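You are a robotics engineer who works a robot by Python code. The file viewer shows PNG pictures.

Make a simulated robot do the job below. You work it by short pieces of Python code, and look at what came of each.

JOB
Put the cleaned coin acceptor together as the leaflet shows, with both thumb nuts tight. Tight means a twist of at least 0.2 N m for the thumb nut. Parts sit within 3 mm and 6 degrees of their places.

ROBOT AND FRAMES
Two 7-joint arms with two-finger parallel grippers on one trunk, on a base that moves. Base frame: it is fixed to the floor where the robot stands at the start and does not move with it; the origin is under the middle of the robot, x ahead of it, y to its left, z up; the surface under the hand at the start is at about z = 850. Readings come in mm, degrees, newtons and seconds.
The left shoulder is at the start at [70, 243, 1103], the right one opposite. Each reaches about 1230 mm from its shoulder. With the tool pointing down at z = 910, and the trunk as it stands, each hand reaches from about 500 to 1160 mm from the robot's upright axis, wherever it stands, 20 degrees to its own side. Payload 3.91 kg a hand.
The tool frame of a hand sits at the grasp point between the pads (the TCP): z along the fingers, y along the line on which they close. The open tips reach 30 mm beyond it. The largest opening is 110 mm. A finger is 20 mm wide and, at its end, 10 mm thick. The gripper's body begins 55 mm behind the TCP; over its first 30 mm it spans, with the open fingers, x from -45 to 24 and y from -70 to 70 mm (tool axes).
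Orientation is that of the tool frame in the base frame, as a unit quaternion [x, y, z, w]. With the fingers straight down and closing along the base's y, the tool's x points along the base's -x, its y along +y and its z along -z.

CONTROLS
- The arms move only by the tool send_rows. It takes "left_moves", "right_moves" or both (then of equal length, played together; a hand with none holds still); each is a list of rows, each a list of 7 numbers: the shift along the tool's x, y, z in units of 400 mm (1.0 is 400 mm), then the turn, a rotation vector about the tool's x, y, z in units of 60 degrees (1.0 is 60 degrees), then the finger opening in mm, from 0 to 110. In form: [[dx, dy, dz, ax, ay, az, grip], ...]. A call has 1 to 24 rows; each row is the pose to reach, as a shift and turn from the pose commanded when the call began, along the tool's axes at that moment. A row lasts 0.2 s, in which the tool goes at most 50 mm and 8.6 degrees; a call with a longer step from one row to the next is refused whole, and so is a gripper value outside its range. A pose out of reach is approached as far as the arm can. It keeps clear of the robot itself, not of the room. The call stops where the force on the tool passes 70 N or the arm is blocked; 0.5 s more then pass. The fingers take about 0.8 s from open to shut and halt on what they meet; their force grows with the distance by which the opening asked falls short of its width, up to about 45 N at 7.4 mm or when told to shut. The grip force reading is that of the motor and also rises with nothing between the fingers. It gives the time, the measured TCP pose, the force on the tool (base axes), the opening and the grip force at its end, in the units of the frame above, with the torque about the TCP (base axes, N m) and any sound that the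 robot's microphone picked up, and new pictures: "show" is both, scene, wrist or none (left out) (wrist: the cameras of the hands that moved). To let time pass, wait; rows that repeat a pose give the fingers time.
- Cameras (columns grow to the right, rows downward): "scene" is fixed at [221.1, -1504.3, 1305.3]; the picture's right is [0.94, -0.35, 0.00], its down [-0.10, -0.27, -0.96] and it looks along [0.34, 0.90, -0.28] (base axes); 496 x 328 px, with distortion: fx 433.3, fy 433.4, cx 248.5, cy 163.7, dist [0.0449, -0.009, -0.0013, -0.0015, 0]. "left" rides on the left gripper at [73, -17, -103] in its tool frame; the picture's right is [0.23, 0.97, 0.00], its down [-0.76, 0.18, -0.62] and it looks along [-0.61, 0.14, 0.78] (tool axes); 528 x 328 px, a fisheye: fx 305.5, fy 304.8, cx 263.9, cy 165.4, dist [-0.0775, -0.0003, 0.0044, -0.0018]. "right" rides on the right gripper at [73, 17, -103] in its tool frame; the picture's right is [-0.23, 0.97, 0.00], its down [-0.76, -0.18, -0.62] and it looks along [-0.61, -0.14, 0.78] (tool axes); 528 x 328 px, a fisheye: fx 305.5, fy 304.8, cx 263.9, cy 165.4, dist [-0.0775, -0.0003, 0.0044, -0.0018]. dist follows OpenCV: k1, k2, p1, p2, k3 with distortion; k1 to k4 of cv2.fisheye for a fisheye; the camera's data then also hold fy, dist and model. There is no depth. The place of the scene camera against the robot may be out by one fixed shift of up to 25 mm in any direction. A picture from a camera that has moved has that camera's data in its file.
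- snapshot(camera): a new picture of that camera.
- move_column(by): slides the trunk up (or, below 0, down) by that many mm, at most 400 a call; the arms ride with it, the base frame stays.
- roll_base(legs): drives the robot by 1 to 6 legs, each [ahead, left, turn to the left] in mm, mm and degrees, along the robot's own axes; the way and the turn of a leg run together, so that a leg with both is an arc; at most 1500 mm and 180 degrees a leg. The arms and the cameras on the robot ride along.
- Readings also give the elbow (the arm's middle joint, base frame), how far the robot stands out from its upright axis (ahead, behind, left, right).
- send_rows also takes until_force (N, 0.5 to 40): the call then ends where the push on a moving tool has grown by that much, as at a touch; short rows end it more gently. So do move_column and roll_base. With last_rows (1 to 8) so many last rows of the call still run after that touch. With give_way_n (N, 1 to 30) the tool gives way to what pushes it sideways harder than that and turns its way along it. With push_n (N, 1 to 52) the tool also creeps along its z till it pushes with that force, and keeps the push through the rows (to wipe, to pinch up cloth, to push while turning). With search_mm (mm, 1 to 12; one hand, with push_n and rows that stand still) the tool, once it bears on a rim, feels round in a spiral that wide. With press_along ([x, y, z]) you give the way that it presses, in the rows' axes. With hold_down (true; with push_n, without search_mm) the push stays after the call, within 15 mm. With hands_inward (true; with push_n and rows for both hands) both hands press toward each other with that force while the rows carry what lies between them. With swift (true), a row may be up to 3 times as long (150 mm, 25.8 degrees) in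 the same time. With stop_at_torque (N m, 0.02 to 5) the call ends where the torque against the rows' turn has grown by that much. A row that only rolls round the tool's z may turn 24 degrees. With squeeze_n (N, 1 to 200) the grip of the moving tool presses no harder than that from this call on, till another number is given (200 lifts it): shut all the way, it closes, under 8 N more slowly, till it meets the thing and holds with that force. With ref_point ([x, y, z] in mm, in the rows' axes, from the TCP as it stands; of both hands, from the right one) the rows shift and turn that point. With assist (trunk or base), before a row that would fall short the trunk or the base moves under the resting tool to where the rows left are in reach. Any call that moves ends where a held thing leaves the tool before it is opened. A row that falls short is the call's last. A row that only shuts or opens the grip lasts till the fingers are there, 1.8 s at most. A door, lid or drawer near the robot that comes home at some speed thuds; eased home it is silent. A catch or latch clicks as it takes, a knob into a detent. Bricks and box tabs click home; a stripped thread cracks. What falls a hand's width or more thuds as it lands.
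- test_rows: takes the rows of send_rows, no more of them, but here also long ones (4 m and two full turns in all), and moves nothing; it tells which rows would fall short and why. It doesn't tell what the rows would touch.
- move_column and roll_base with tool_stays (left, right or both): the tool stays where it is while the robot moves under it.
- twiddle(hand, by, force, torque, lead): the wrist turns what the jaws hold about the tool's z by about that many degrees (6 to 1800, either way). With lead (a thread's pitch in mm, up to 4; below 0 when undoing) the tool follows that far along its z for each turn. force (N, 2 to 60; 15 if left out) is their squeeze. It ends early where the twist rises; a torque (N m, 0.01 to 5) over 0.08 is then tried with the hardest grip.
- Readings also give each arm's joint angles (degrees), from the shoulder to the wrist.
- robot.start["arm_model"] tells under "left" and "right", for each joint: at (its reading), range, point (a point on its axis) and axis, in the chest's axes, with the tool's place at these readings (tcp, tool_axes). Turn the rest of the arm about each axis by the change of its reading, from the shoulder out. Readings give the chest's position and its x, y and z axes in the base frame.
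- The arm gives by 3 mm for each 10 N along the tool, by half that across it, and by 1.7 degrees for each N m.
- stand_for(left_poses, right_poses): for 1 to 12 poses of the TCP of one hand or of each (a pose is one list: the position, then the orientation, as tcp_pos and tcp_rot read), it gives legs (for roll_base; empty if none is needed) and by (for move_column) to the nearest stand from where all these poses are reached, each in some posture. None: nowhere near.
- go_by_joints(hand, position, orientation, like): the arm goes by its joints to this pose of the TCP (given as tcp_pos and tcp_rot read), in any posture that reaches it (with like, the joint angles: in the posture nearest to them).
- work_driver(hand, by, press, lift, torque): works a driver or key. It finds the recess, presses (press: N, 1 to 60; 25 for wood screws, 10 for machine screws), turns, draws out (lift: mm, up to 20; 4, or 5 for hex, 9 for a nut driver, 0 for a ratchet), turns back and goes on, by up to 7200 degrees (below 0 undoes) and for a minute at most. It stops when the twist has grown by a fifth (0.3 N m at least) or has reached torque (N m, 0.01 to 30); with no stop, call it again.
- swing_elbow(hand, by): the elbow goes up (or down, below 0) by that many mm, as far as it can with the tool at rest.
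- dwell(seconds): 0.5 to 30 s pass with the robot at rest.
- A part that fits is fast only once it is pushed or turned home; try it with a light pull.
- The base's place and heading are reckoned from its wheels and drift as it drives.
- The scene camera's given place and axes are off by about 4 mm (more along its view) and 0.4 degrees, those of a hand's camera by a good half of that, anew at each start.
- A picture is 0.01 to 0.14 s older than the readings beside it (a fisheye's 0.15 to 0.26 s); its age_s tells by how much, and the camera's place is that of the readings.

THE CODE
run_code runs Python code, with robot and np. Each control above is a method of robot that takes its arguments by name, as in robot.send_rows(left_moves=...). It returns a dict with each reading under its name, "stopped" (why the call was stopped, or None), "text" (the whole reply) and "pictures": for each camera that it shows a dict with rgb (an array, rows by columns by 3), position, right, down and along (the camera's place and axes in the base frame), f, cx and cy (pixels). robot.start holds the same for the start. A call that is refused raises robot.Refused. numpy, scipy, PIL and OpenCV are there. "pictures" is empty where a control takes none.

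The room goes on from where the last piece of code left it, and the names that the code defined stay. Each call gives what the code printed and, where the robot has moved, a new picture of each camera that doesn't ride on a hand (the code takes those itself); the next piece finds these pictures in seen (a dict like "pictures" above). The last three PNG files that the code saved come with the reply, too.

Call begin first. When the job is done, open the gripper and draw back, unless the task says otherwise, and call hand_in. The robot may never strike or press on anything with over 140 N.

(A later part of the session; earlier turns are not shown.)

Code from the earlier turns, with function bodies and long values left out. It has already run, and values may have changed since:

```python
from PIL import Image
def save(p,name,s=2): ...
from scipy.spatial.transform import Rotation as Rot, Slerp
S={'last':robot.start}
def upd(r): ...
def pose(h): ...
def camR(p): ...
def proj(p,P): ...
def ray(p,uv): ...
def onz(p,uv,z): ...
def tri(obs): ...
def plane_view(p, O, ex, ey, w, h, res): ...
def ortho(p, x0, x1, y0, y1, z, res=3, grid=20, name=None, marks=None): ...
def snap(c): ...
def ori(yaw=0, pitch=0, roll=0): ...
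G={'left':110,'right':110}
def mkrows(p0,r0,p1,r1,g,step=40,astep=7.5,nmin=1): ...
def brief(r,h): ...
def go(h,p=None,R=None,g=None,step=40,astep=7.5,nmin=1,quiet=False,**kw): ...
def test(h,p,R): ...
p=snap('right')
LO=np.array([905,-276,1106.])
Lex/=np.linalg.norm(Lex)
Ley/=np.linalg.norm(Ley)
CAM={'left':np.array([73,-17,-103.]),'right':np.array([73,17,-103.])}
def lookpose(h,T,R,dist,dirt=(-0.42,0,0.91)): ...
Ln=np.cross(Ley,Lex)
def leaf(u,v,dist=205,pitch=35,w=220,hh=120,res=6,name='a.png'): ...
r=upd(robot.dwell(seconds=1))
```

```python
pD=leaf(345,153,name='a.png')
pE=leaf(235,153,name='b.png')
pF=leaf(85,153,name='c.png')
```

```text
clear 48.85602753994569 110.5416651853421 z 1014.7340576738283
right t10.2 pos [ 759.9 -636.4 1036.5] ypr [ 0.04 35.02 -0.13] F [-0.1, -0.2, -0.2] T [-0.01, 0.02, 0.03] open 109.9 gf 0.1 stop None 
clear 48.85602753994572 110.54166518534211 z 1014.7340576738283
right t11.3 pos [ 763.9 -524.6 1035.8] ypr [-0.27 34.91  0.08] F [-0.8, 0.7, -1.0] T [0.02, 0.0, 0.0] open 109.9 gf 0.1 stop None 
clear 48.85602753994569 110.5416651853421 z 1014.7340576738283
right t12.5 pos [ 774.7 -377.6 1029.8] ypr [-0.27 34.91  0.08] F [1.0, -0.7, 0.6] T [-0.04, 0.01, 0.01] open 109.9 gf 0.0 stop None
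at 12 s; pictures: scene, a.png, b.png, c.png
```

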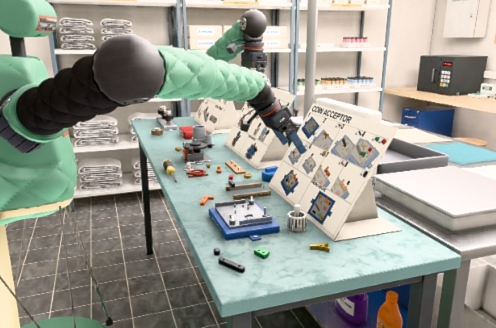

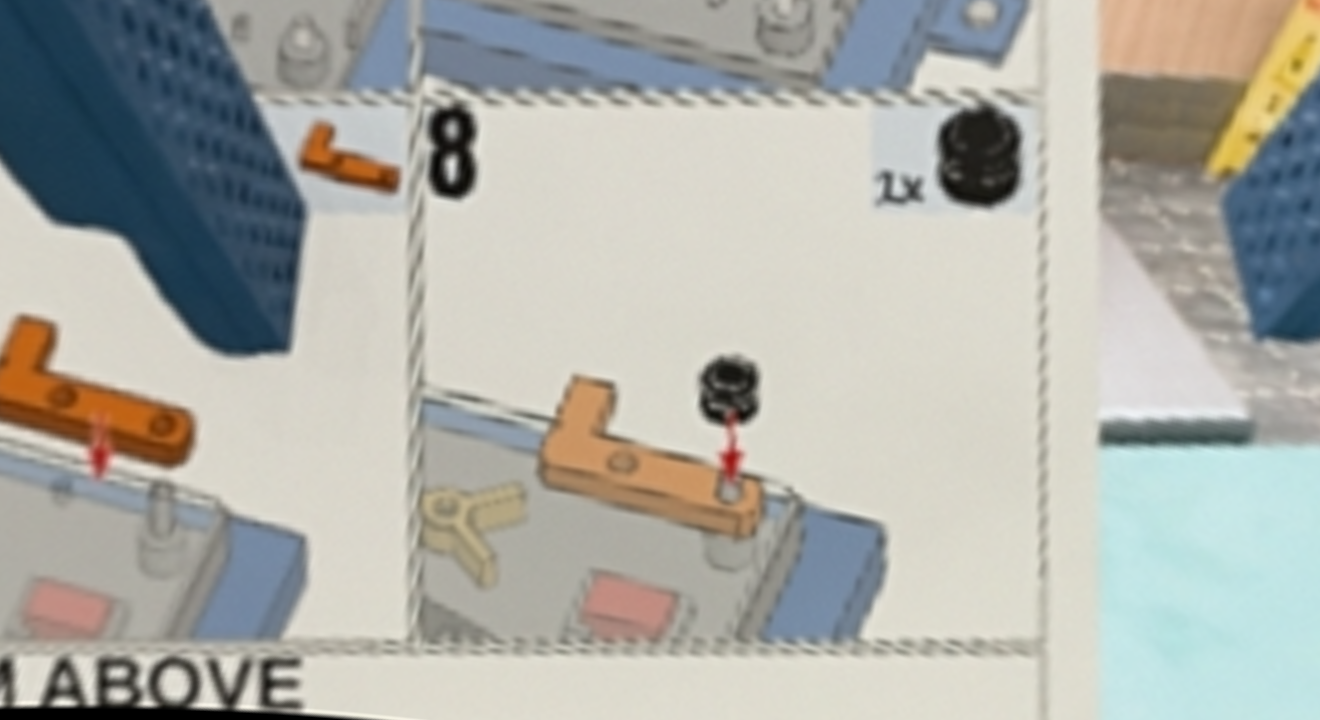

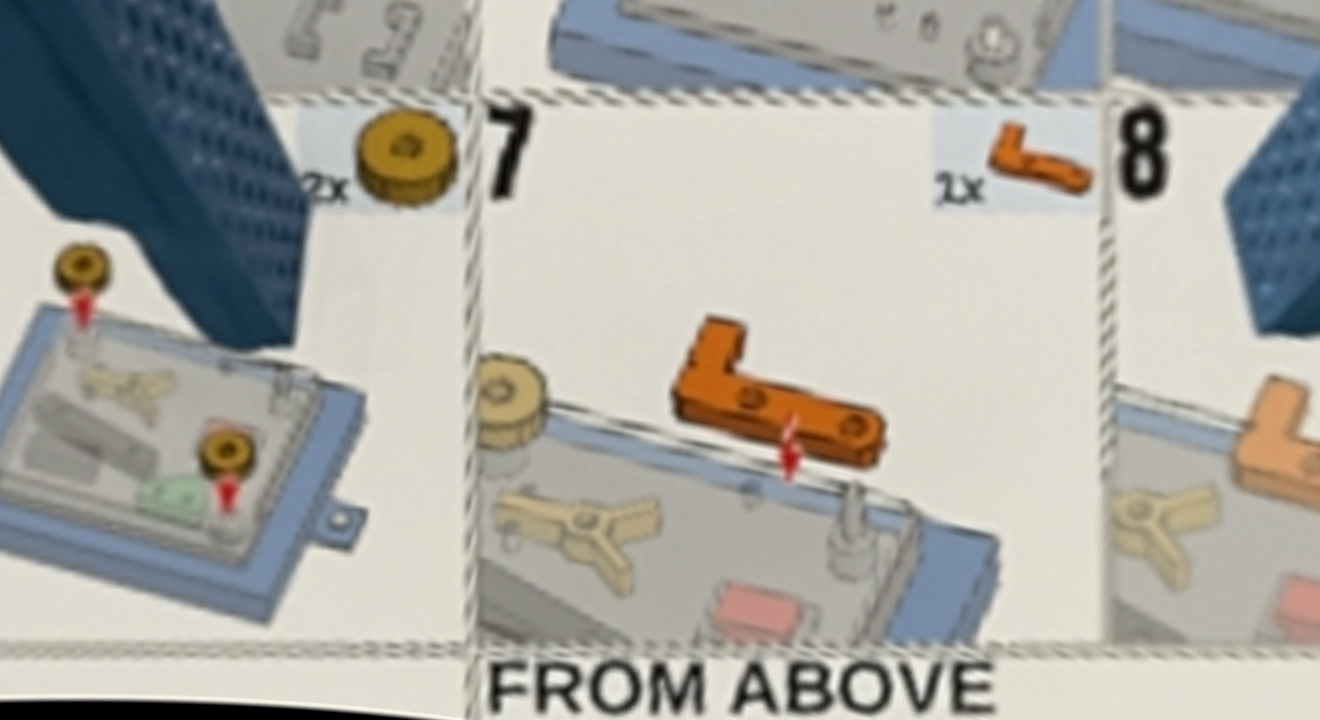

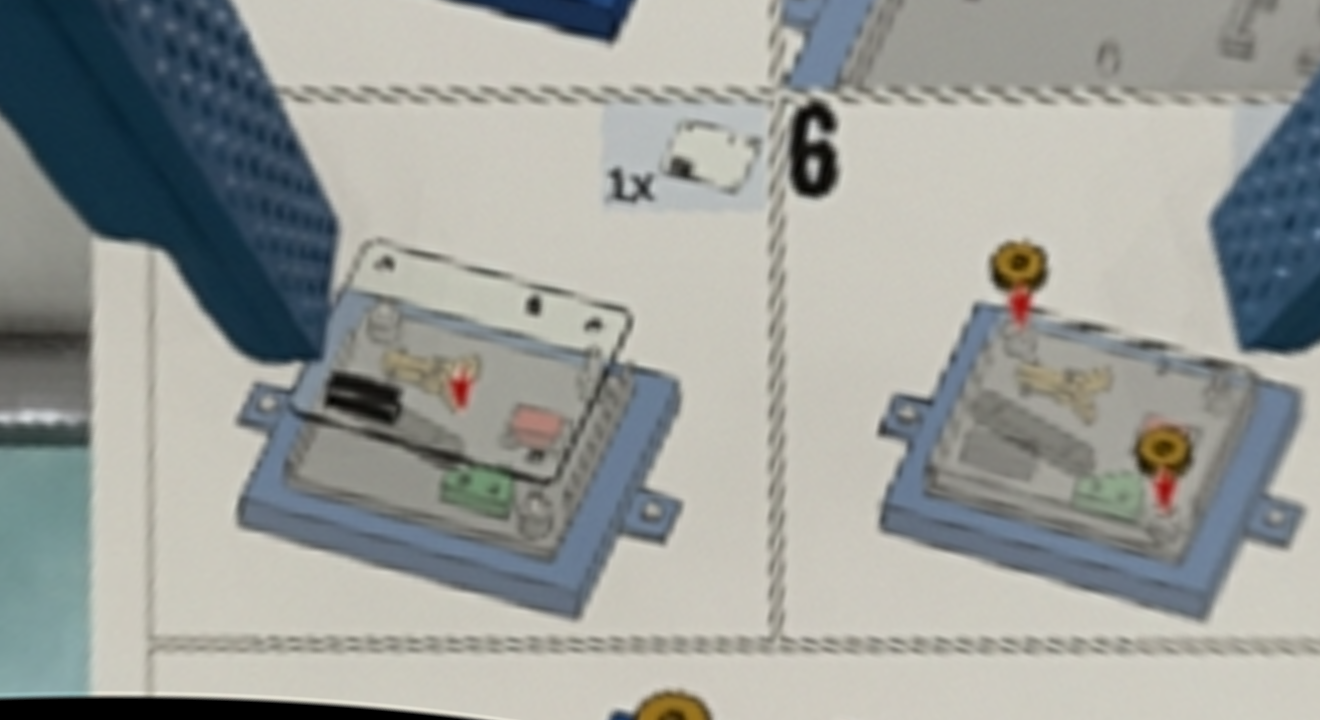

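```python
pG=leaf(95,243,dist=215,pitch=22,w=140,hh=100,res=9,name='a.png')
go('right',pose('right')[0]+[0,0,20],quiet=True)
pH=leaf(310,243,dist=215,pitch=22,w=140,hh=100,res=9,name='b.png')
```

```text
clear 52.762142559470064 97.54167726445147 z 949.5942177677986
right t13.5 pos [ 730.6 -387.1  973.8] ypr [ 0.46 22.01  0.03] F [0.0, 0.3, 1.0] T [-0.02, -0.01, 0.02] open 109.9 gf 0.0 stop None 
clear 52.76214255947009 97.54167726445147 z 949.5942177677986
right t15.8 pos [ 721.2 -599.1  973.7] ypr [-0.05 22.01  0.24] F [-1.2, 0.2, -1.0] T [0.02, -0.03, -0.01] open 109.9 gf 0.1 stop None
at 16 s; pictures: scene, a.png, b.png
```

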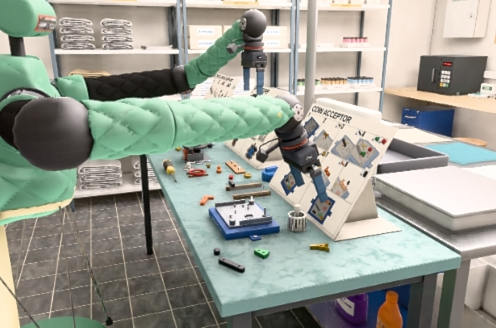

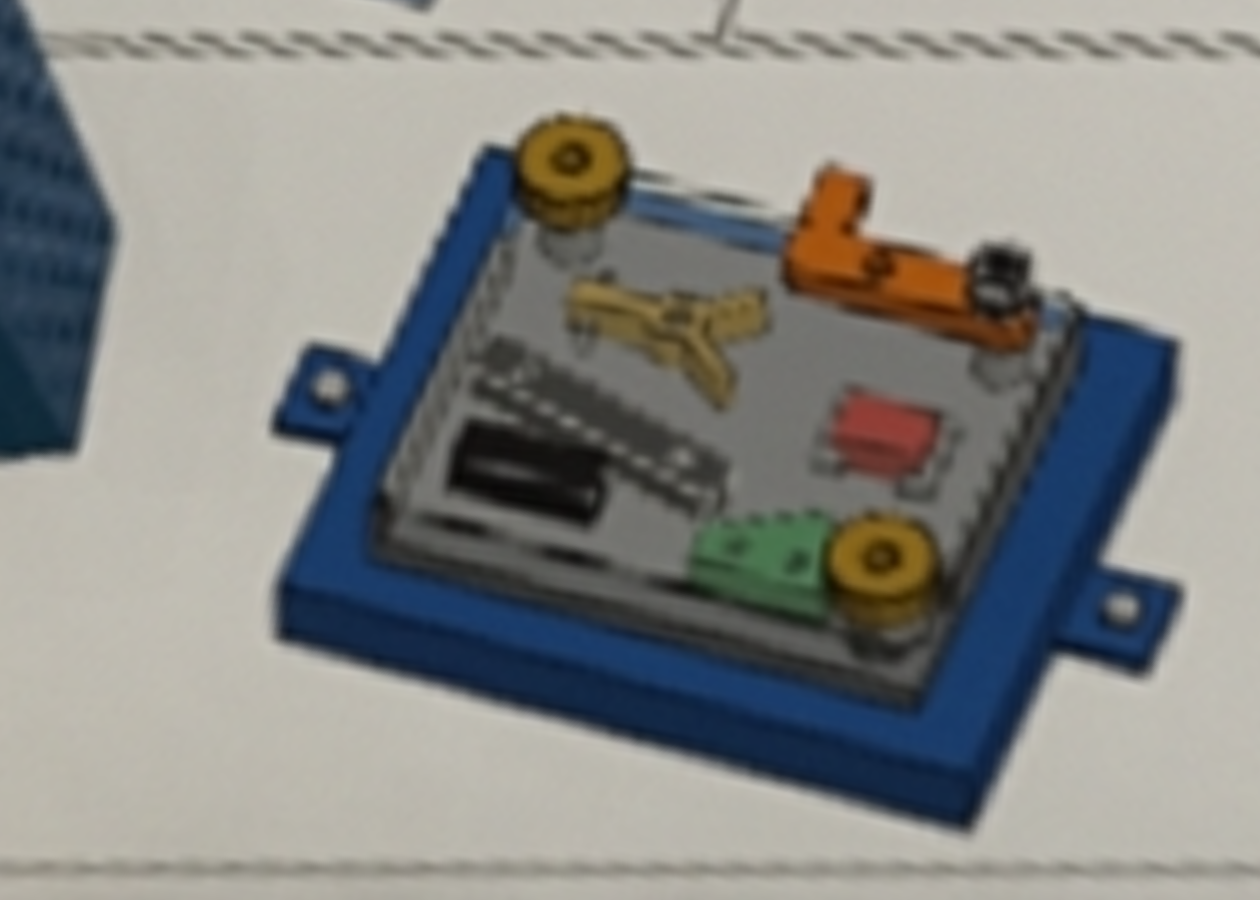

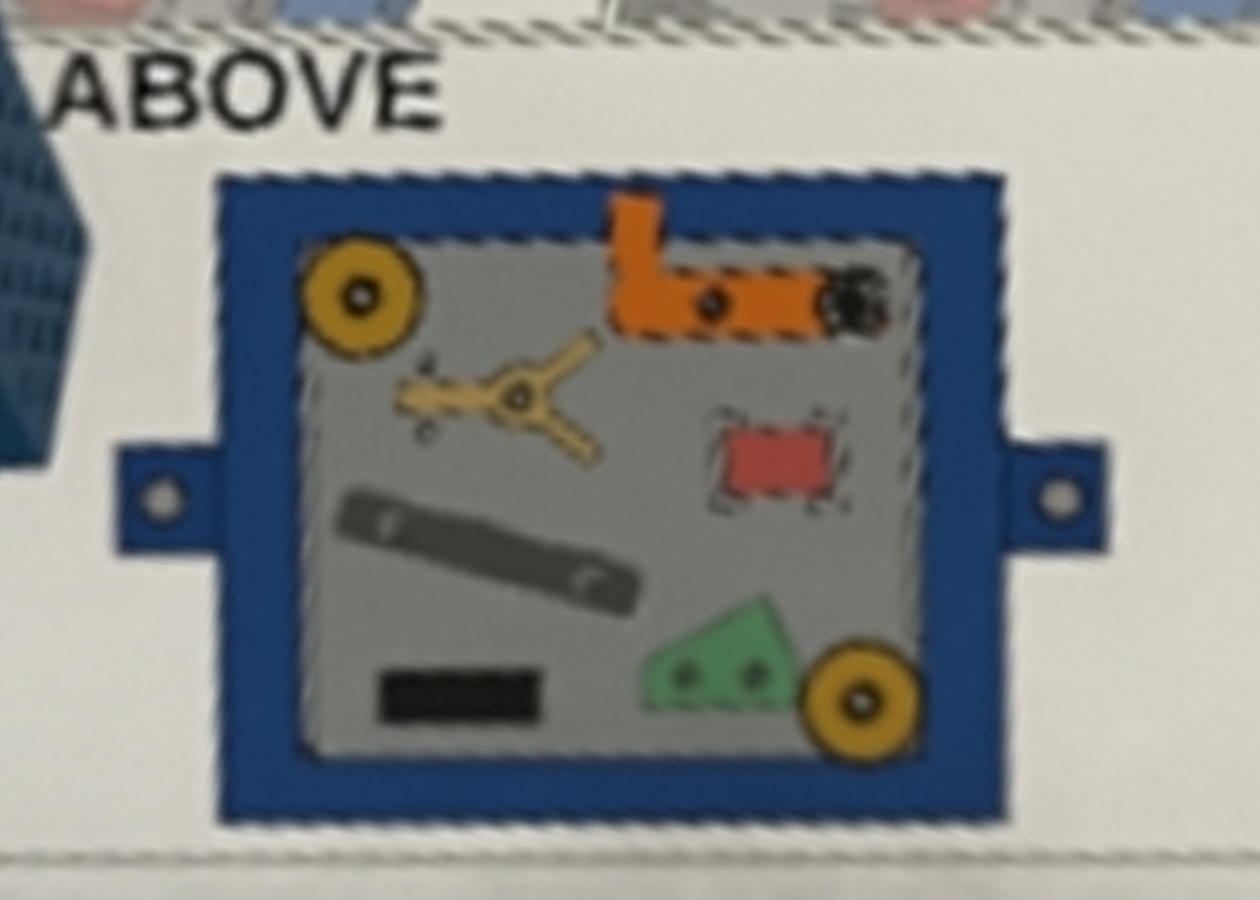

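```python
go('right',[620,-560,1060],ori(0,0))
R=ori(0,-15)
go('right',lookpose('right',[585,-495,875],R,260),R)
p1=snap('right');ortho(p1,490,690,-630,-370,875,5,20,'a.png')
go('right',lookpose('right',[640,-260,850],R,330),R)
p2=snap('right');ortho(p2,480,800,-450,-50,850,3.5,50,'b.png')
R=ori(0,-5)
go('left',[600,130,1167],ori(0,0))
go('left',lookpose('left',[620,130,850],R,420),R)
p3=snap('left');ortho(p3,420,820,-200,450,850,2.3,50,'c.png')
```

```text
right t17.0 pos [ 620.  -558.  1059.3] ypr [-0.34  0.11 -0.11] F [0.5, 0.4, -0.3] T [0.01, 0.01, 0.01] open 109.9 gf 0.1 stop None 
right t17.9 pos [ 583.4 -512.9 1013.4] ypr [  0.1  -15.17  -0.1 ] F [0.1, 0.0, -0.5] T [0.0, -0.01, 0.0] open 109.9 gf 0.2 stop None 
right t19.8 pos [ 631.3 -276.7 1056.5] ypr [  0.22 -14.7   -0.09] F [-0.2, 0.8, 0.5] T [0.0, -0.04, 0.03] open 109.9 gf 0.1 stop None 
left t22.4 pos [ 594.   133.8 1169.1] ypr [ 0. -0.  0.] F [-0.7, -0.2, 0.2] T [0.02, -0.02, -0.01] open 110.0 gf 0.0 stop None 
left t23.2 pos [ 545.2  145.4 1134.8] ypr [-0.01 -5.04 -0.11] F [0.9, 0.0, -0.2] T [0.01, 0.06, -0.02] open 110.0 gf 0.1 stop None
at 23 s; pictures: scene, a.png, b.png, c.png
```

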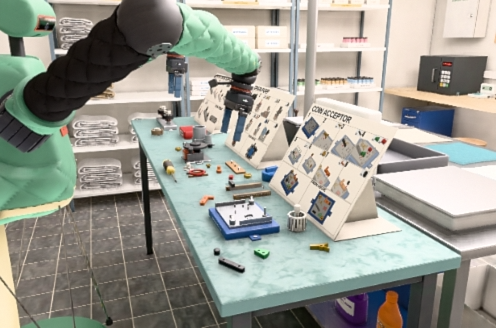

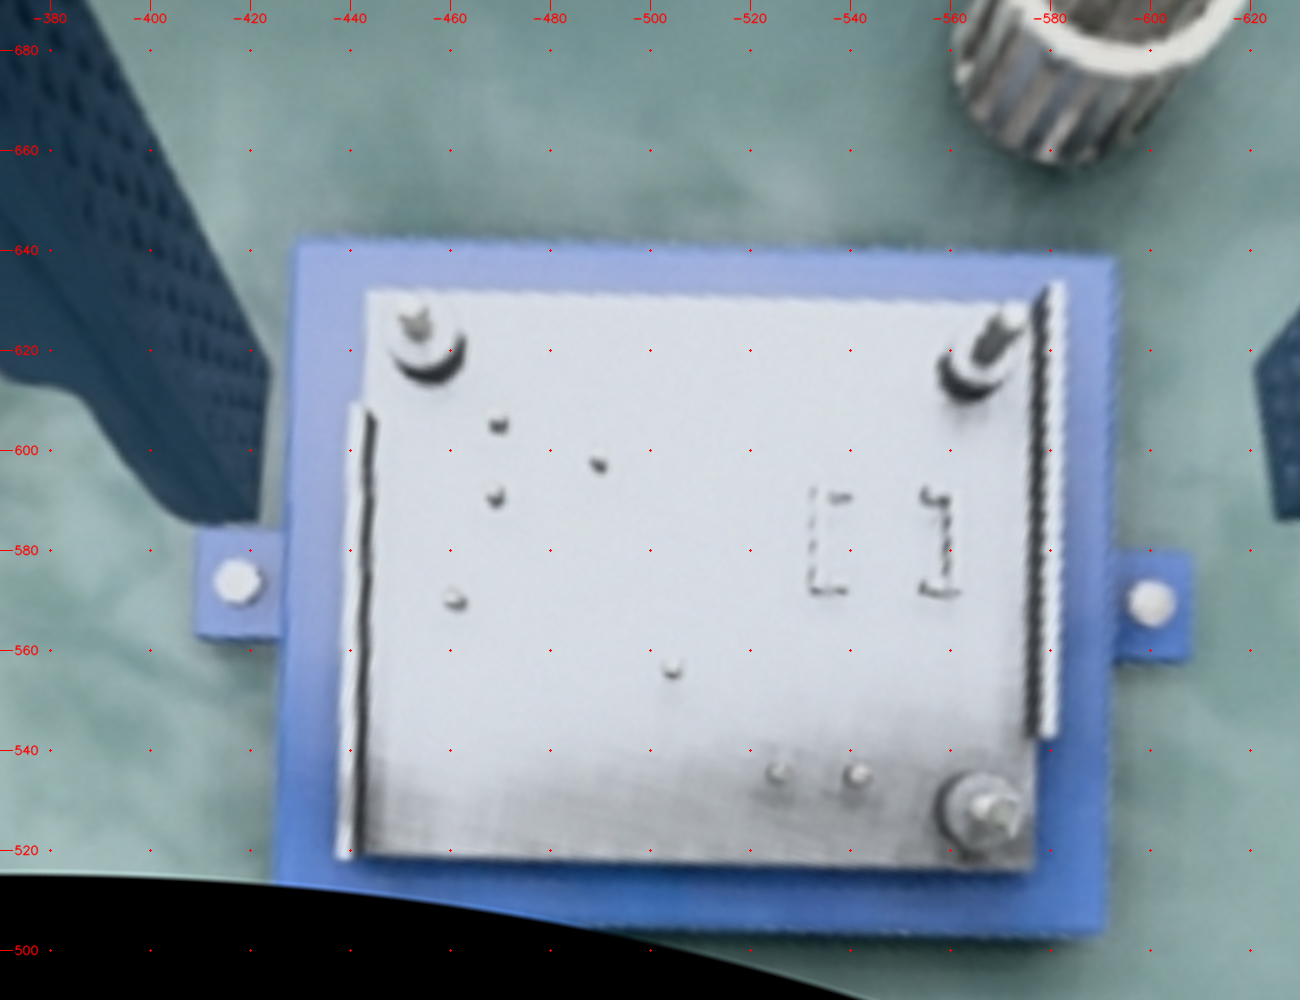

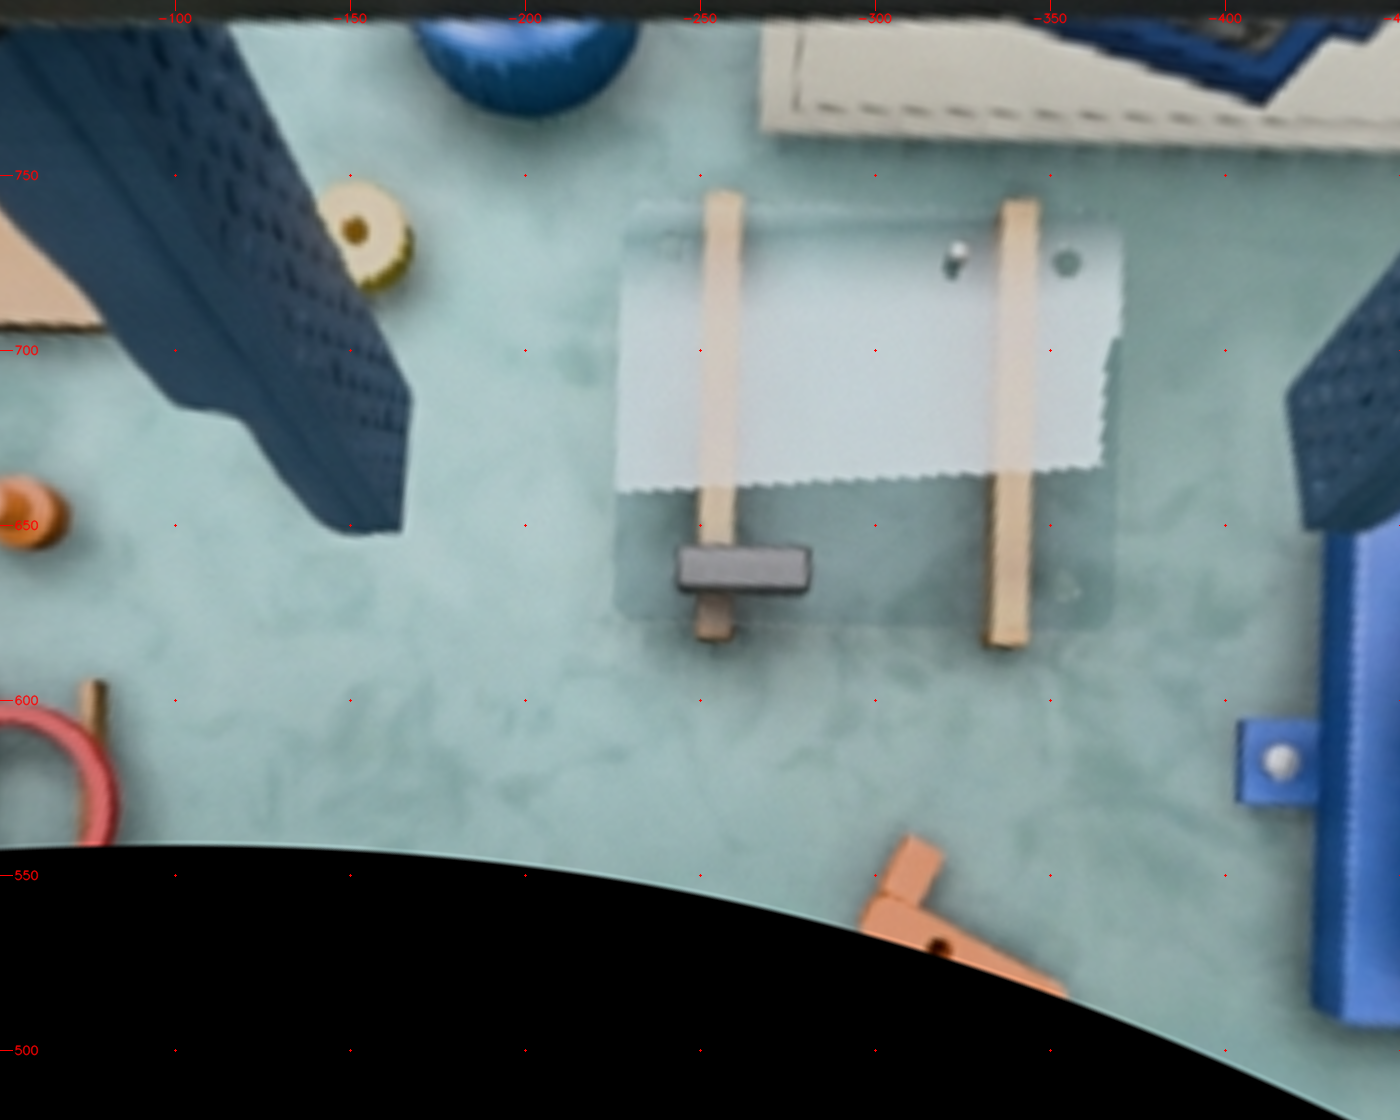

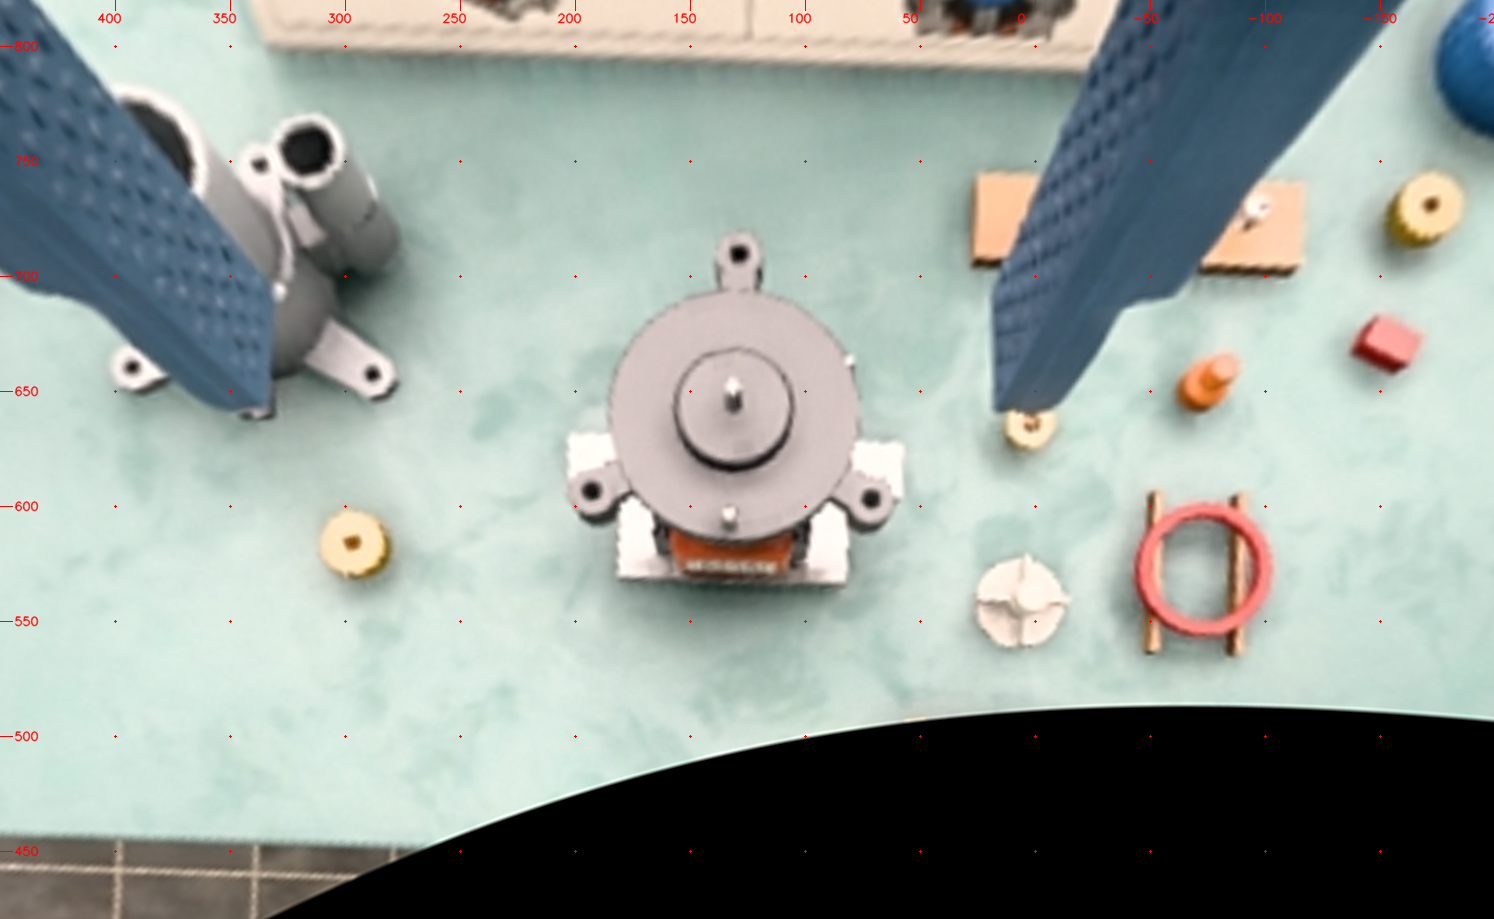

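```python
go('left',[560,250,1140],ori(0,0))
go('right',[600,-450,1060],ori(0,0))
T=np.array([560,-690,990.]);R=ori(0,0)
for i in range(5):
    r=go('right',T,R,quiet=True);print(pose('right')[0]-T, np.degrees((pose('right')[1]*R.inv()).as_rotvec()),r['clock'])
for d in [(1,0,0),(0,1,0),(0,0,1),(-1,0,0),(0,-1,0),(0,0,-1),(0,0,-10),(0,0,-10),(0,0,20)]:
    a=pose('right')[0];r=go('right',a+d,R,quiet=True);print(d,pose('right')[0]-a,r['clock'],r['chest position'])
```

```text
left t25.0 pos [ 560.9  252.1 1136.6] ypr [-0.11 -0.    0.  ] F [0.9, -0.2, 0.5] T [0.03, -0.02, 0.01] open 110.0 gf 0.1 stop None 
right t26.6 pos [ 599.2 -452.5 1061.8] ypr [-0.11 -0.23  0.34] F [-0.7, -0.5, -1.2] T [0.0, -0.01, -0.01] open 109.9 gf 0.0 stop None 
[ 1.9  0.7 -0.6] [ 0.11 -0.11 -0.11] 28.5
[-1.2  0.3 -0.7] [ 0.   -0.11 -0.23] 29.2
[0.9 0.1 0.3] [-0.34  0.    0.11] 29.8
[-0.5  0.2  1.4] [0.11 0.   0.11] 30.4
[-0.1 -2.8 -2.4] [0.   0.   0.11] 30.9
(1, 0, 0) [ 0.2  3.4 -0.1] 31.4 [5.4, -1.2, 1104.4]
(0, 1, 0) [-0.8  0.4  1.2] 31.9 [5.4, -1.2, 1104.4]
(0, 0, 1) [2.2 0.  1.1] 32.6 [5.4, -1.1, 1104.4]
(-1, 0, 0) [-1.7 -0.7 -0.8] 33.3 [5.4, -1.2, 1104.4]
(0, -1, 0) [-0.5 -1.1 -0.1] 33.9 [5.4, -1.2, 1104.4]
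(0, 0, -1) [-1.  -1.2 -1.4] 34.5 [5.4, -1.2, 1104.4]
(0, 0, -10) [ 0.5  1.7 -8.5] 35.0 [5.5, -1.2, 1104.4]
(0, 0, -10) [  1.6  -0.1 -10.9] 35.7 [5.3, -1.4, 1104.5]
(0, 0, 20) [-1.   0.3 20. ] 36.3 [5.3, -0.9, 1104.4]
at 36 s; pictures: scene
```

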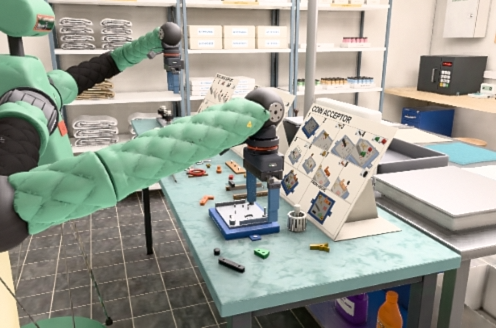

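```python
C={h:list(pose(h)) for h in ['left','right']}
LOG={'left':[],'right':[]}
def go(h,p=None,R=None,g=None,step=40,astep=7.5,nmin=1,quiet=False,hold=0,**kw):
    if g is not None: G[h]=g
    p0,r0=C[h]
    p=p0 if p is None else np.array(p,float); R=r0 if R is None else R
    for it in range(10):
        p0,r0=C[h]
        rows=mkrows(p0,r0,p,R,G[h],step,astep,nmin)
        rows=rows+[rows[-1]]*hold
        n=min(24,len(rows))
        r=upd(robot.send_rows(**{h+'_moves':rows[:n]},**kw))
        l=np.array(rows[n-1])
        C[h]=[p0+r0.apply(l[:3]*400), r0*Rot.from_rotvec(np.radians(l[3:6]*60))]
        if r['stopped']:
            print('STOPPED:',r['text'].split('clock')[0]); break
        if len(rows)<=24: break
    pm,Rm=pose(h)
    LOG[h].append(np.r_[pm-C[h][0],np.degrees((Rm*C[h][1].inv()).as_rotvec())])
    if not quiet: brief(r,h); print('   resid',LOG[h][-1], '|', r['text'].split('clock')[0].strip()[:300])
    return r
def holes(p,approx,z,rad=5,res=8):
    out=[]
    for a in approx:
        a=np.array(a[:2],float)
        for it in range(3):
            im=ortho(p,a[0]-rad,a[0]+rad,a[1]-rad,a[1]+rad,z,res,0).astype(float).mean(2)
            n=im.shape[0];yy,xx=np.mgrid[:n,:im.shape[1]]
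            m=np.hypot(yy-n/2,xx-n/2)<n/2
            lo=im[m].min();hi=np.percentile(im[m],70)
            w=np.clip((lo+0.6*(hi-lo))-im,0,None)*m
            a=np.array([a[0]+rad-(w*yy).sum()/w.sum()/res,a[1]+rad-(w*xx).sum()/w.sum()/res])
        out.append(a)
    return np.array(out)
base=C['right'][0].copy()
pics=[]
for d in [(0,0,0),(0,0,0),(1,0,0),(2,0,0),(2,1,0),(2,2,0),(0,0,0),(0,0,20),(0,0,0),(30,0,0),(0,0,0),(0,30,0),(0,0,0)]:
    r=go('right',base+d,quiet=True);p=snap('right');pics.append((d,p,LOG['right'][-1]))
p=pics[0][1]
ortho(p,440,620,-780,-600,858,5,20,'a.png')
for d,p,l in pics:
    q=dict(pics[0][1]);q['rgb']=p['rgb'];q['position']=q['position']+d
    print(d,l,holes(q,[(560,-700),(555,-685)],858).ravel())
```

```text
(0, 0, 0) [ 0.1 -0.4 -0.3  0.   0.   0. ] [ 559.85 -697.45  554.54 -683.19]
(0, 0, 0) [ 0.1 -0.1 -0.1  0.   0.   0. ] [ 559.87 -697.57  554.53 -683.25]
(1, 0, 0) [-1.5 -0.3 -1.5  0.   0.   0. ] [ 560.28 -697.94  554.77 -683.58]
(2, 0, 0) [-0.7 -1.1 -0.9  0.   0.   0. ] [ 560.97 -697.26  555.6  -682.96]
(2, 1, 0) [-0.4 -0.3  0.1  0.   0.   0. ] [ 559.49 -696.78  554.11 -682.57]
(2, 2, 0) [-0.3 -1.3  0.1  0.   0.   0. ] [ 559.15 -696.09  553.66 -681.77]
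(0, 0, 0) [-0.1 -2.1 -2.2  0.   0.   0. ] [ 557.82 -697.67  552.49 -683.46]
(0, 0, 20) [ 0.   -4.   -1.5  -0.11  0.    0.  ] [ 561.4  -695.78  555.87 -681.05]
(0, 0, 0) [-0.4  -2.3  -1.6  -0.11  0.    0.  ] [ 561.26 -696.06  555.87 -681.64]
(30, 0, 0) [-0.3  -1.5  -2.1  -0.11  0.11 -0.11] [ 560.61 -696.17  555.17 -681.86]
(0, 0, 0) [-0.5   0.1   1.4  -0.   -0.11 -0.11] [ 556.91 -697.76  551.55 -683.59]
(0, 30, 0) [-1.5  -1.5  -0.3  -0.34  0.11 -0.11] [ 552.38 -697.52  554.65 -678.52]
(0, 0, 0) [-0.7   0.   -1.1  -0.    0.11 -0.11] [ 560.4  -699.49  555.05 -685.36]
at 43 s; pictures: scene, a.png
```

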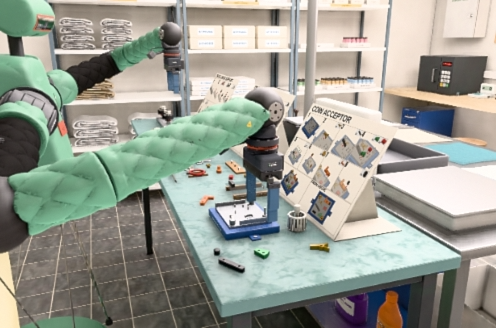

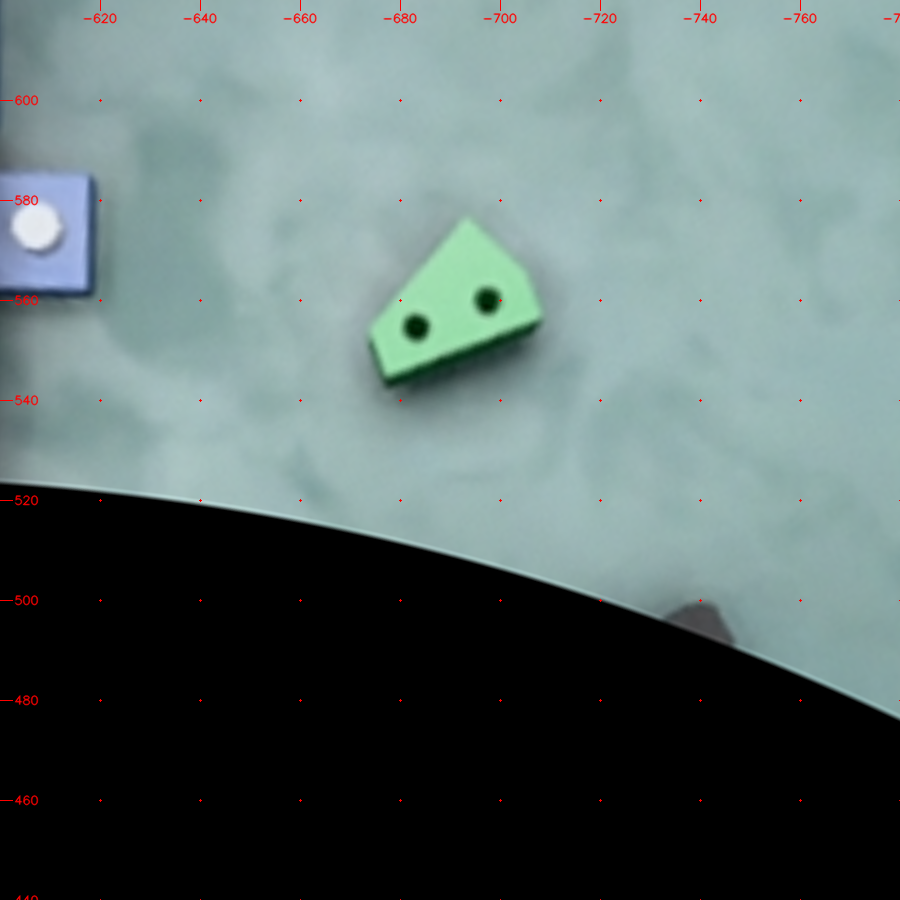

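```python
for d,p,l in pics:
    print(d,l,holes(p,[(560,-698),(555,-683)],858).ravel(),p['position']-pics[0][1]['position']-d)
print()
pics2=[]
for d in [(0,0,0),(1,0,0),(2,2,0),(0,0,0),(0,0,20),(0,0,0),(30,0,0),(0,0,0),(0,0,-20),(0,0,0)]:
    r=go('right',base+d,quiet=True);a=pose('right')[0]
    upd(robot.dwell(seconds=0.7));b=pose('right')[0];p=snap('right');pics2.append((d,p))
    q=dict(pics[0][1]);q['rgb']=p['rgb'];q['position']=q['position']+d
    print(d,a-base-d,b-base-d,'own',holes(p,[(560,-698),(555,-683)],858).ravel(),'cmd',holes(q,[(560,-698),(555,-683)],858).ravel())
```

```text
(0, 0, 0) [ 0.1 -0.4 -0.3  0.   0.   0. ] [ 559.85 -697.45  554.54 -683.19] [0. 0. 0.]
(0, 0, 0) [ 0.1 -0.1 -0.1  0.   0.   0. ] [ 559.95 -697.36  554.6  -683.03] [0.  0.3 0.2]
(1, 0, 0) [-1.5 -0.3 -1.5  0.   0.   0. ] [ 561.32 -696.8   555.77 -682.41] [1.1 1.3 0.7]
(2, 0, 0) [-0.7 -1.1 -0.9  0.   0.   0. ] [ 561.81 -697.19  556.43 -682.84] [0.9 0.5 0.9]
(2, 1, 0) [-0.4 -0.3  0.1  0.   0.   0. ] [ 561.43 -698.47  555.98 -684.12] [ 1.5 -1.   2.4]
(2, 2, 0) [-0.3 -1.3  0.1  0.   0.   0. ] [ 561.19 -698.77  555.64 -684.3 ] [ 1.6 -2.   2.4]
(0, 0, 0) [-0.1 -2.1 -2.2  0.   0.   0. ] [ 557.4  -699.29  552.08 -685.09] [-0.1 -1.4  0. ]
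(0, 0, 20) [ 0.   -4.   -1.5  -0.11  0.    0.  ] [ 564.05 -698.79  558.5  -684.03] [ 2.2 -2.7  0.6]
(0, 0, 0) [-0.4  -2.3  -1.6  -0.11  0.    0.  ] [ 561.19 -697.7   555.81 -683.22] [ 0.  -1.2  0.8]
(30, 0, 0) [-0.3  -1.5  -2.1  -0.11  0.11 -0.11] [ 560.24 -697.66  554.83 -683.36] [ 1.  -1.2 -0.2]
(0, 0, 0) [-0.5   0.1   1.4  -0.   -0.11 -0.11] [ 557.56 -697.53  552.1  -683.16] [-1.   0.6  3.1]
(0, 30, 0) [-1.5  -1.5  -0.3  -0.34  0.11 -0.11] [ 559.96 -695.2   554.52 -680.78] [-0.3 -0.6  1.7]
(0, 0, 0) [-0.7   0.   -1.1  -0.    0.11 -0.11] [ 560.   -698.93  554.62 -684.71] [-1.   0.2  1.8]

(0, 0, 0) [-0.3  0.1 -1.4] [-0.3  0.2 -1.3] own [ 560.1  -698.62  554.72 -684.25] cmd [ 559.95 -697.93  554.59 -683.68]
(1, 0, 0) [-0.7  1.7 -1. ] [-0.8  1.6 -0.9] own [ 559.76 -696.56  554.3  -682.27] cmd [ 559.44 -697.86  554.   -683.64]
(2, 2, 0) [-1.3 -0.4 -0.4] [-1.4 -0.4 -0.4] own [ 560.72 -698.26  555.35 -683.88] cmd [ 559.43 -697.04  554.1  -682.83]
(0, 0, 0) [ 0.2 -1.9 -1.2] [ 0.3 -1.8 -1.1] own [ 560.05 -697.11  554.56 -682.86] cmd [ 558.94 -695.9   553.45 -681.64]
(0, 0, 20) [ 1.1 -0.1  1.1] [ 0.9 -0.6  0. ] own [ 560.46 -697.95  554.96 -683.56] cmd [ 557.85 -697.23  552.4  -683.02]
(0, 0, 0) [ 1.1 -0.4 -0.5] [ 1.1 -0.4 -0.3] own [ 560.17 -697.91  554.74 -683.57] cmd [ 558.   -698.19  552.59 -683.91]
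(30, 0, 0) [ 1.3 -1.2  0.7] [ 1.  -1.3  0.8] own [ 559.65 -698.78  554.19 -684.34] cmd [ 557.31 -696.39  551.91 -682.12]
(0, 0, 0) [2.7 0.5 1.2] [3.  0.7 0.8] own [ 560.66 -697.53  555.24 -683.15] cmd [ 556.58 -698.17  551.22 -683.99]
(0, 0, -20) [ 0.8  1.1 -1.7] [ 1.7  1.8 -1.9] own [ 561.35 -697.4   555.97 -683.04] cmd [ 557.61 -699.28  552.26 -685.01]
(0, 0, 0) [2.7 1.3 0.4] [2.7 1.3 0.3] own [ 560.14 -699.51  554.75 -685.15] cmd [ 557.09 -699.78  551.75 -685.61]
at 57 s; pictures: scene
```

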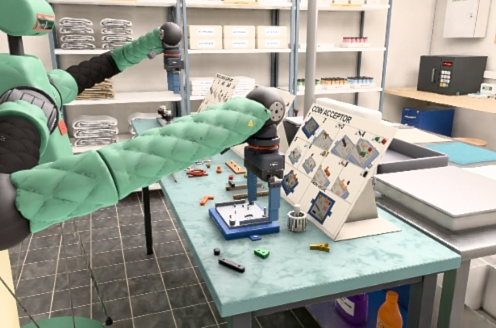

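```python
def go(h,p=None,R=None,g=None,step=40,astep=7.5,nmin=1,quiet=False,hold=0,frm=None,**kw):
    if g is not None: G[h]=g
    p0,r0=pose(h)
    p=p0 if p is None else np.array(p,float); R=r0 if R is None else R
    for it in range(10):
        p0,r0=pose(h) if (frm is None or it>0) else frm
        rows=mkrows(p0,r0,p,R,G[h],step,astep,nmin)
        rows=rows+[rows[-1]]*hold
        r=upd(robot.send_rows(**{h+'_moves':rows[:24]},**kw))
        if r['stopped'] or len(rows)<=24: break
    msg=r['text'].split('clock')[0].strip()
    if not quiet or r['stopped']: brief(r,h); print('   |',msg[:400])
    return r
def shot(h,wait=0.6):
    upd(robot.dwell(seconds=wait)); p=snap(h); p['hand']=h; p['tcp']=pose(h); p['open']=S['last'][h+'_opening']; return p
cal=[]
T=[525,-700,858]
for yaw,pitch,dist in [(0,0,250),(0,-20,250),(30,-5,240),(60,0,250),(90,-10,250),(45,15,250),(0,20,260),(-30,0,240),(-60,-10,250),(-90,0,250),(-45,15,260),(0,-5,320)]:
    R=ori(yaw,pitch);P=lookpose('right',T,R,dist,(-0.45,0,0.89))
    rows=mkrows(*pose('right'),P,R,110,60,12);t=robot.test_rows(right_moves=rows)['text']
    print(yaw,pitch,P,t[:200])
    if 'every row' not in t: continue
    go('right',P,R,quiet=True);cal.append(shot('right'))
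ims=[ortho(p,440,620,-780,-590,858,2,0) for p in cal]
while len(ims)%4: ims.append(ims[0]*0)
Image.fromarray(np.vstack([np.hstack(ims[i:i+4]) for i in range(0,len(ims),4)])).save('a.png')
```

```text
0 0 [ 485.2 -717.   978.1] every row is in reach
0 -20 [ 528.67 -717.    984.47] every row is in reach
30 -5 [ 511.44 -727.46  971.83] every row is in reach
60 0 [ 519.82 -742.97  978.1 ] every row is in reach
90 -10 [ 542.   -718.34  983.19] every row is in reach
45 15 [ 487.85 -761.19  963.71] every row is in reach
0 20 [ 439.23 -717.    964.09] every row is in reach
-30 0 [ 485.94 -697.08  969.18] every row is in reach
-60 -10 [ 501.11 -692.61  983.19] every row is in reach
-90 0 [ 508.  -660.2  978.1] every row is in reach
-45 15 [ 459.1  -658.14  971.16] every row is in reach
0 -5 [ 469.79 -717.   1046.1 ] every row is in reach
at 82 s; pictures: scene, a.png
```

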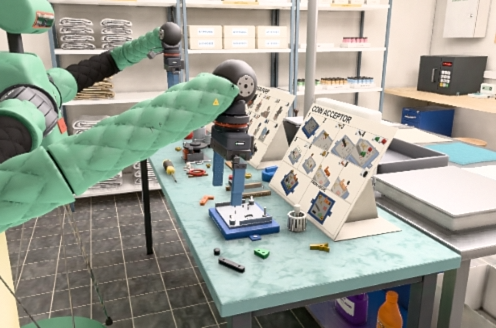

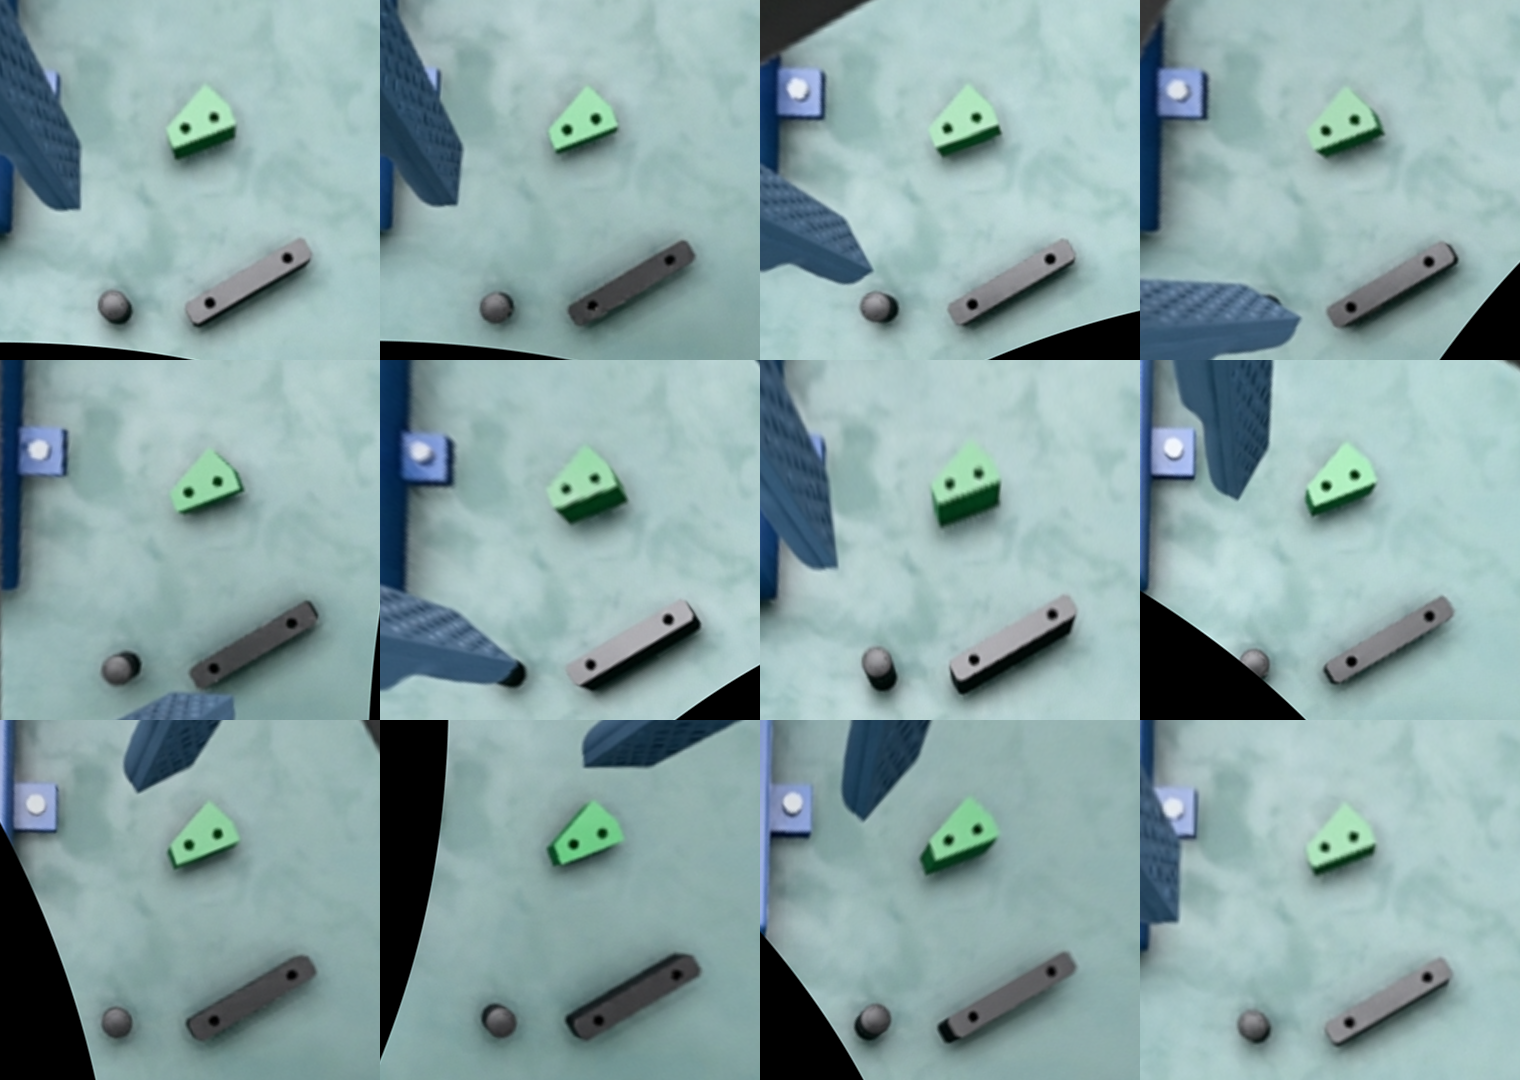

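```python
from scipy.optimize import least_squares
px=[[(185,128),(214,117),(210,302),(287,258)],[(567,129),(596,118),(592,305),(670,260)],[(947,128),(976,117),(972,303),(1050,259)],[(1326,130),(1354,119),(1351,307),(1428,262)],
[(188,492),(217,481),(213,668),(291,623)],[(566,489),(594,478),(590,664),(668,619)],[(950,484),(978,473),(974,659),(1052,614)],[(1326,485),(1354,474),(1351,661),(1429,616)],
[(189,844),(217,833),(214,1020),(292,975)],[(573,844),(602,833),(598,1020),(677,975)],[(949,840),(977,829),(973,1016),(1051,971)],[(1324,846),(1353,836),(1350,1022),(1427,977)]]
obs=[]
for i,(p,l) in enumerate(zip(cal,px)):
    ap=[(620-(r-360*(i//4))/2,-590-(c-380*(i%4))/2) for c,r in l]
    hh=holes(p,ap,858,rad=4.5)
    uv=proj(p,np.c_[hh,np.full(4,858)])
    for j in range(4): obs.append((i,j,uv[j]))
def corr(p,he,dp=None):
    # he: shift (camera axes), rotvec (camera axes, deg); dp: world shift, world rotvec deg
    q=dict(p);Rc=camR(p).T
    q['position']=p['position']+Rc@he[:3];Rc=Rc@Rot.from_rotvec(np.radians(he[3:6])).as_matrix()
    if dp is not None:
        q['position']=q['position']+dp[:3];Rc=Rot.from_rotvec(np.radians(dp[3:6])).as_matrix()@Rc
    q['right'],q['down'],q['along']=Rc.T
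    return q
def BA(pics,obs,X0,he0=np.zeros(6),hes=np.array([2,2,2,.3,.3,.3]),sp=0.8,sr=0.1,spx=0.2,extra=None):
    n=len(pics);m=len(X0)
    byv=[[k for k,o in enumerate(obs) if o[0]==i] for i in range(n)]
    J=np.array([o[1] for o in obs]);UV=np.array([o[2] for o in obs])
    def f(v,full=False):
        he=v[:6];X=v[6:6+3*m].reshape(m,3);D=v[6+3*m:].reshape(n,6)
        res=np.zeros((len(obs),2))
        for i in range(n):
            if byv[i]: res[byv[i]]=proj(corr(pics[i],he,D[i]),X[J[byv[i]]])-UV[byv[i]]
        if full: return he,X,D,res
        return np.r_[res.ravel()/spx,(he-he0)/hes,(D/np.array([sp]*3+[sr]*3)).ravel(),[] if extra is None else extra(X)]
    s=least_squares(f,np.r_[he0,np.ravel(X0),np.zeros(6*n)],loss='soft_l1',f_scale=2)
    sd=np.sqrt(np.diag(np.linalg.inv(s.jac.T@s.jac)))
    return f(s.x,True)+(sd,)
X0=[[555,-683,858],[560,-698,858],[469,-695,858],[491,-734,858]]
he,X,D,res,sd=BA(cal,obs,X0)
print(he,sd[:6]);print(X,sd[6:18]);print(D);print(res.std())
print(np.linalg.norm(X[0]-X[1]),np.linalg.norm(X[2]-X[3]))
```

```text
[-2.19  0.52  0.44 -0.08  0.06  0.14] [0.84 1.02 1.77 0.16 0.2  0.24]
[[ 555.67 -685.16  860.99]
 [ 561.07 -699.37  860.89]
 [ 468.84 -697.32  860.94]
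 [ 491.13 -735.78  860.98]] [0.47 0.42 1.34 0.49 0.41 1.34 0.55 0.46 1.31 0.47 0.5  1.31]
[[ 0.02 -0.5   0.77 -0.03 -0.03  0.03]
 [ 0.33  0.34  0.35  0.02 -0.03 -0.02]
 [-0.28  0.55 -0.09  0.03  0.02  0.01]
 [ 0.2  -0.06 -0.6  -0.02  0.01 -0.01]
 [ 0.11 -0.3  -0.27 -0.02  0.   -0.01]
 [-0.02  0.15  0.38  0.02 -0.02  0.02]
 [-0.12  1.18  0.11  0.05 -0.02  0.08]
 [ 0.37 -0.45 -0.05 -0.02 -0.04 -0.07]
 [ 0.1   0.16  0.06  0.01 -0.01 -0.03]
 [ 0.05  0.5  -0.35  0.04 -0.   -0.01]
 [-0.67 -0.83 -0.22 -0.04  0.08  0.  ]
 [-0.13 -0.62 -0.05 -0.05  0.01  0.  ]]
0.048344656254028576
15.199298030467817 44.45251664178514
at 82 s; pictures: none, as the robot has not moved
```

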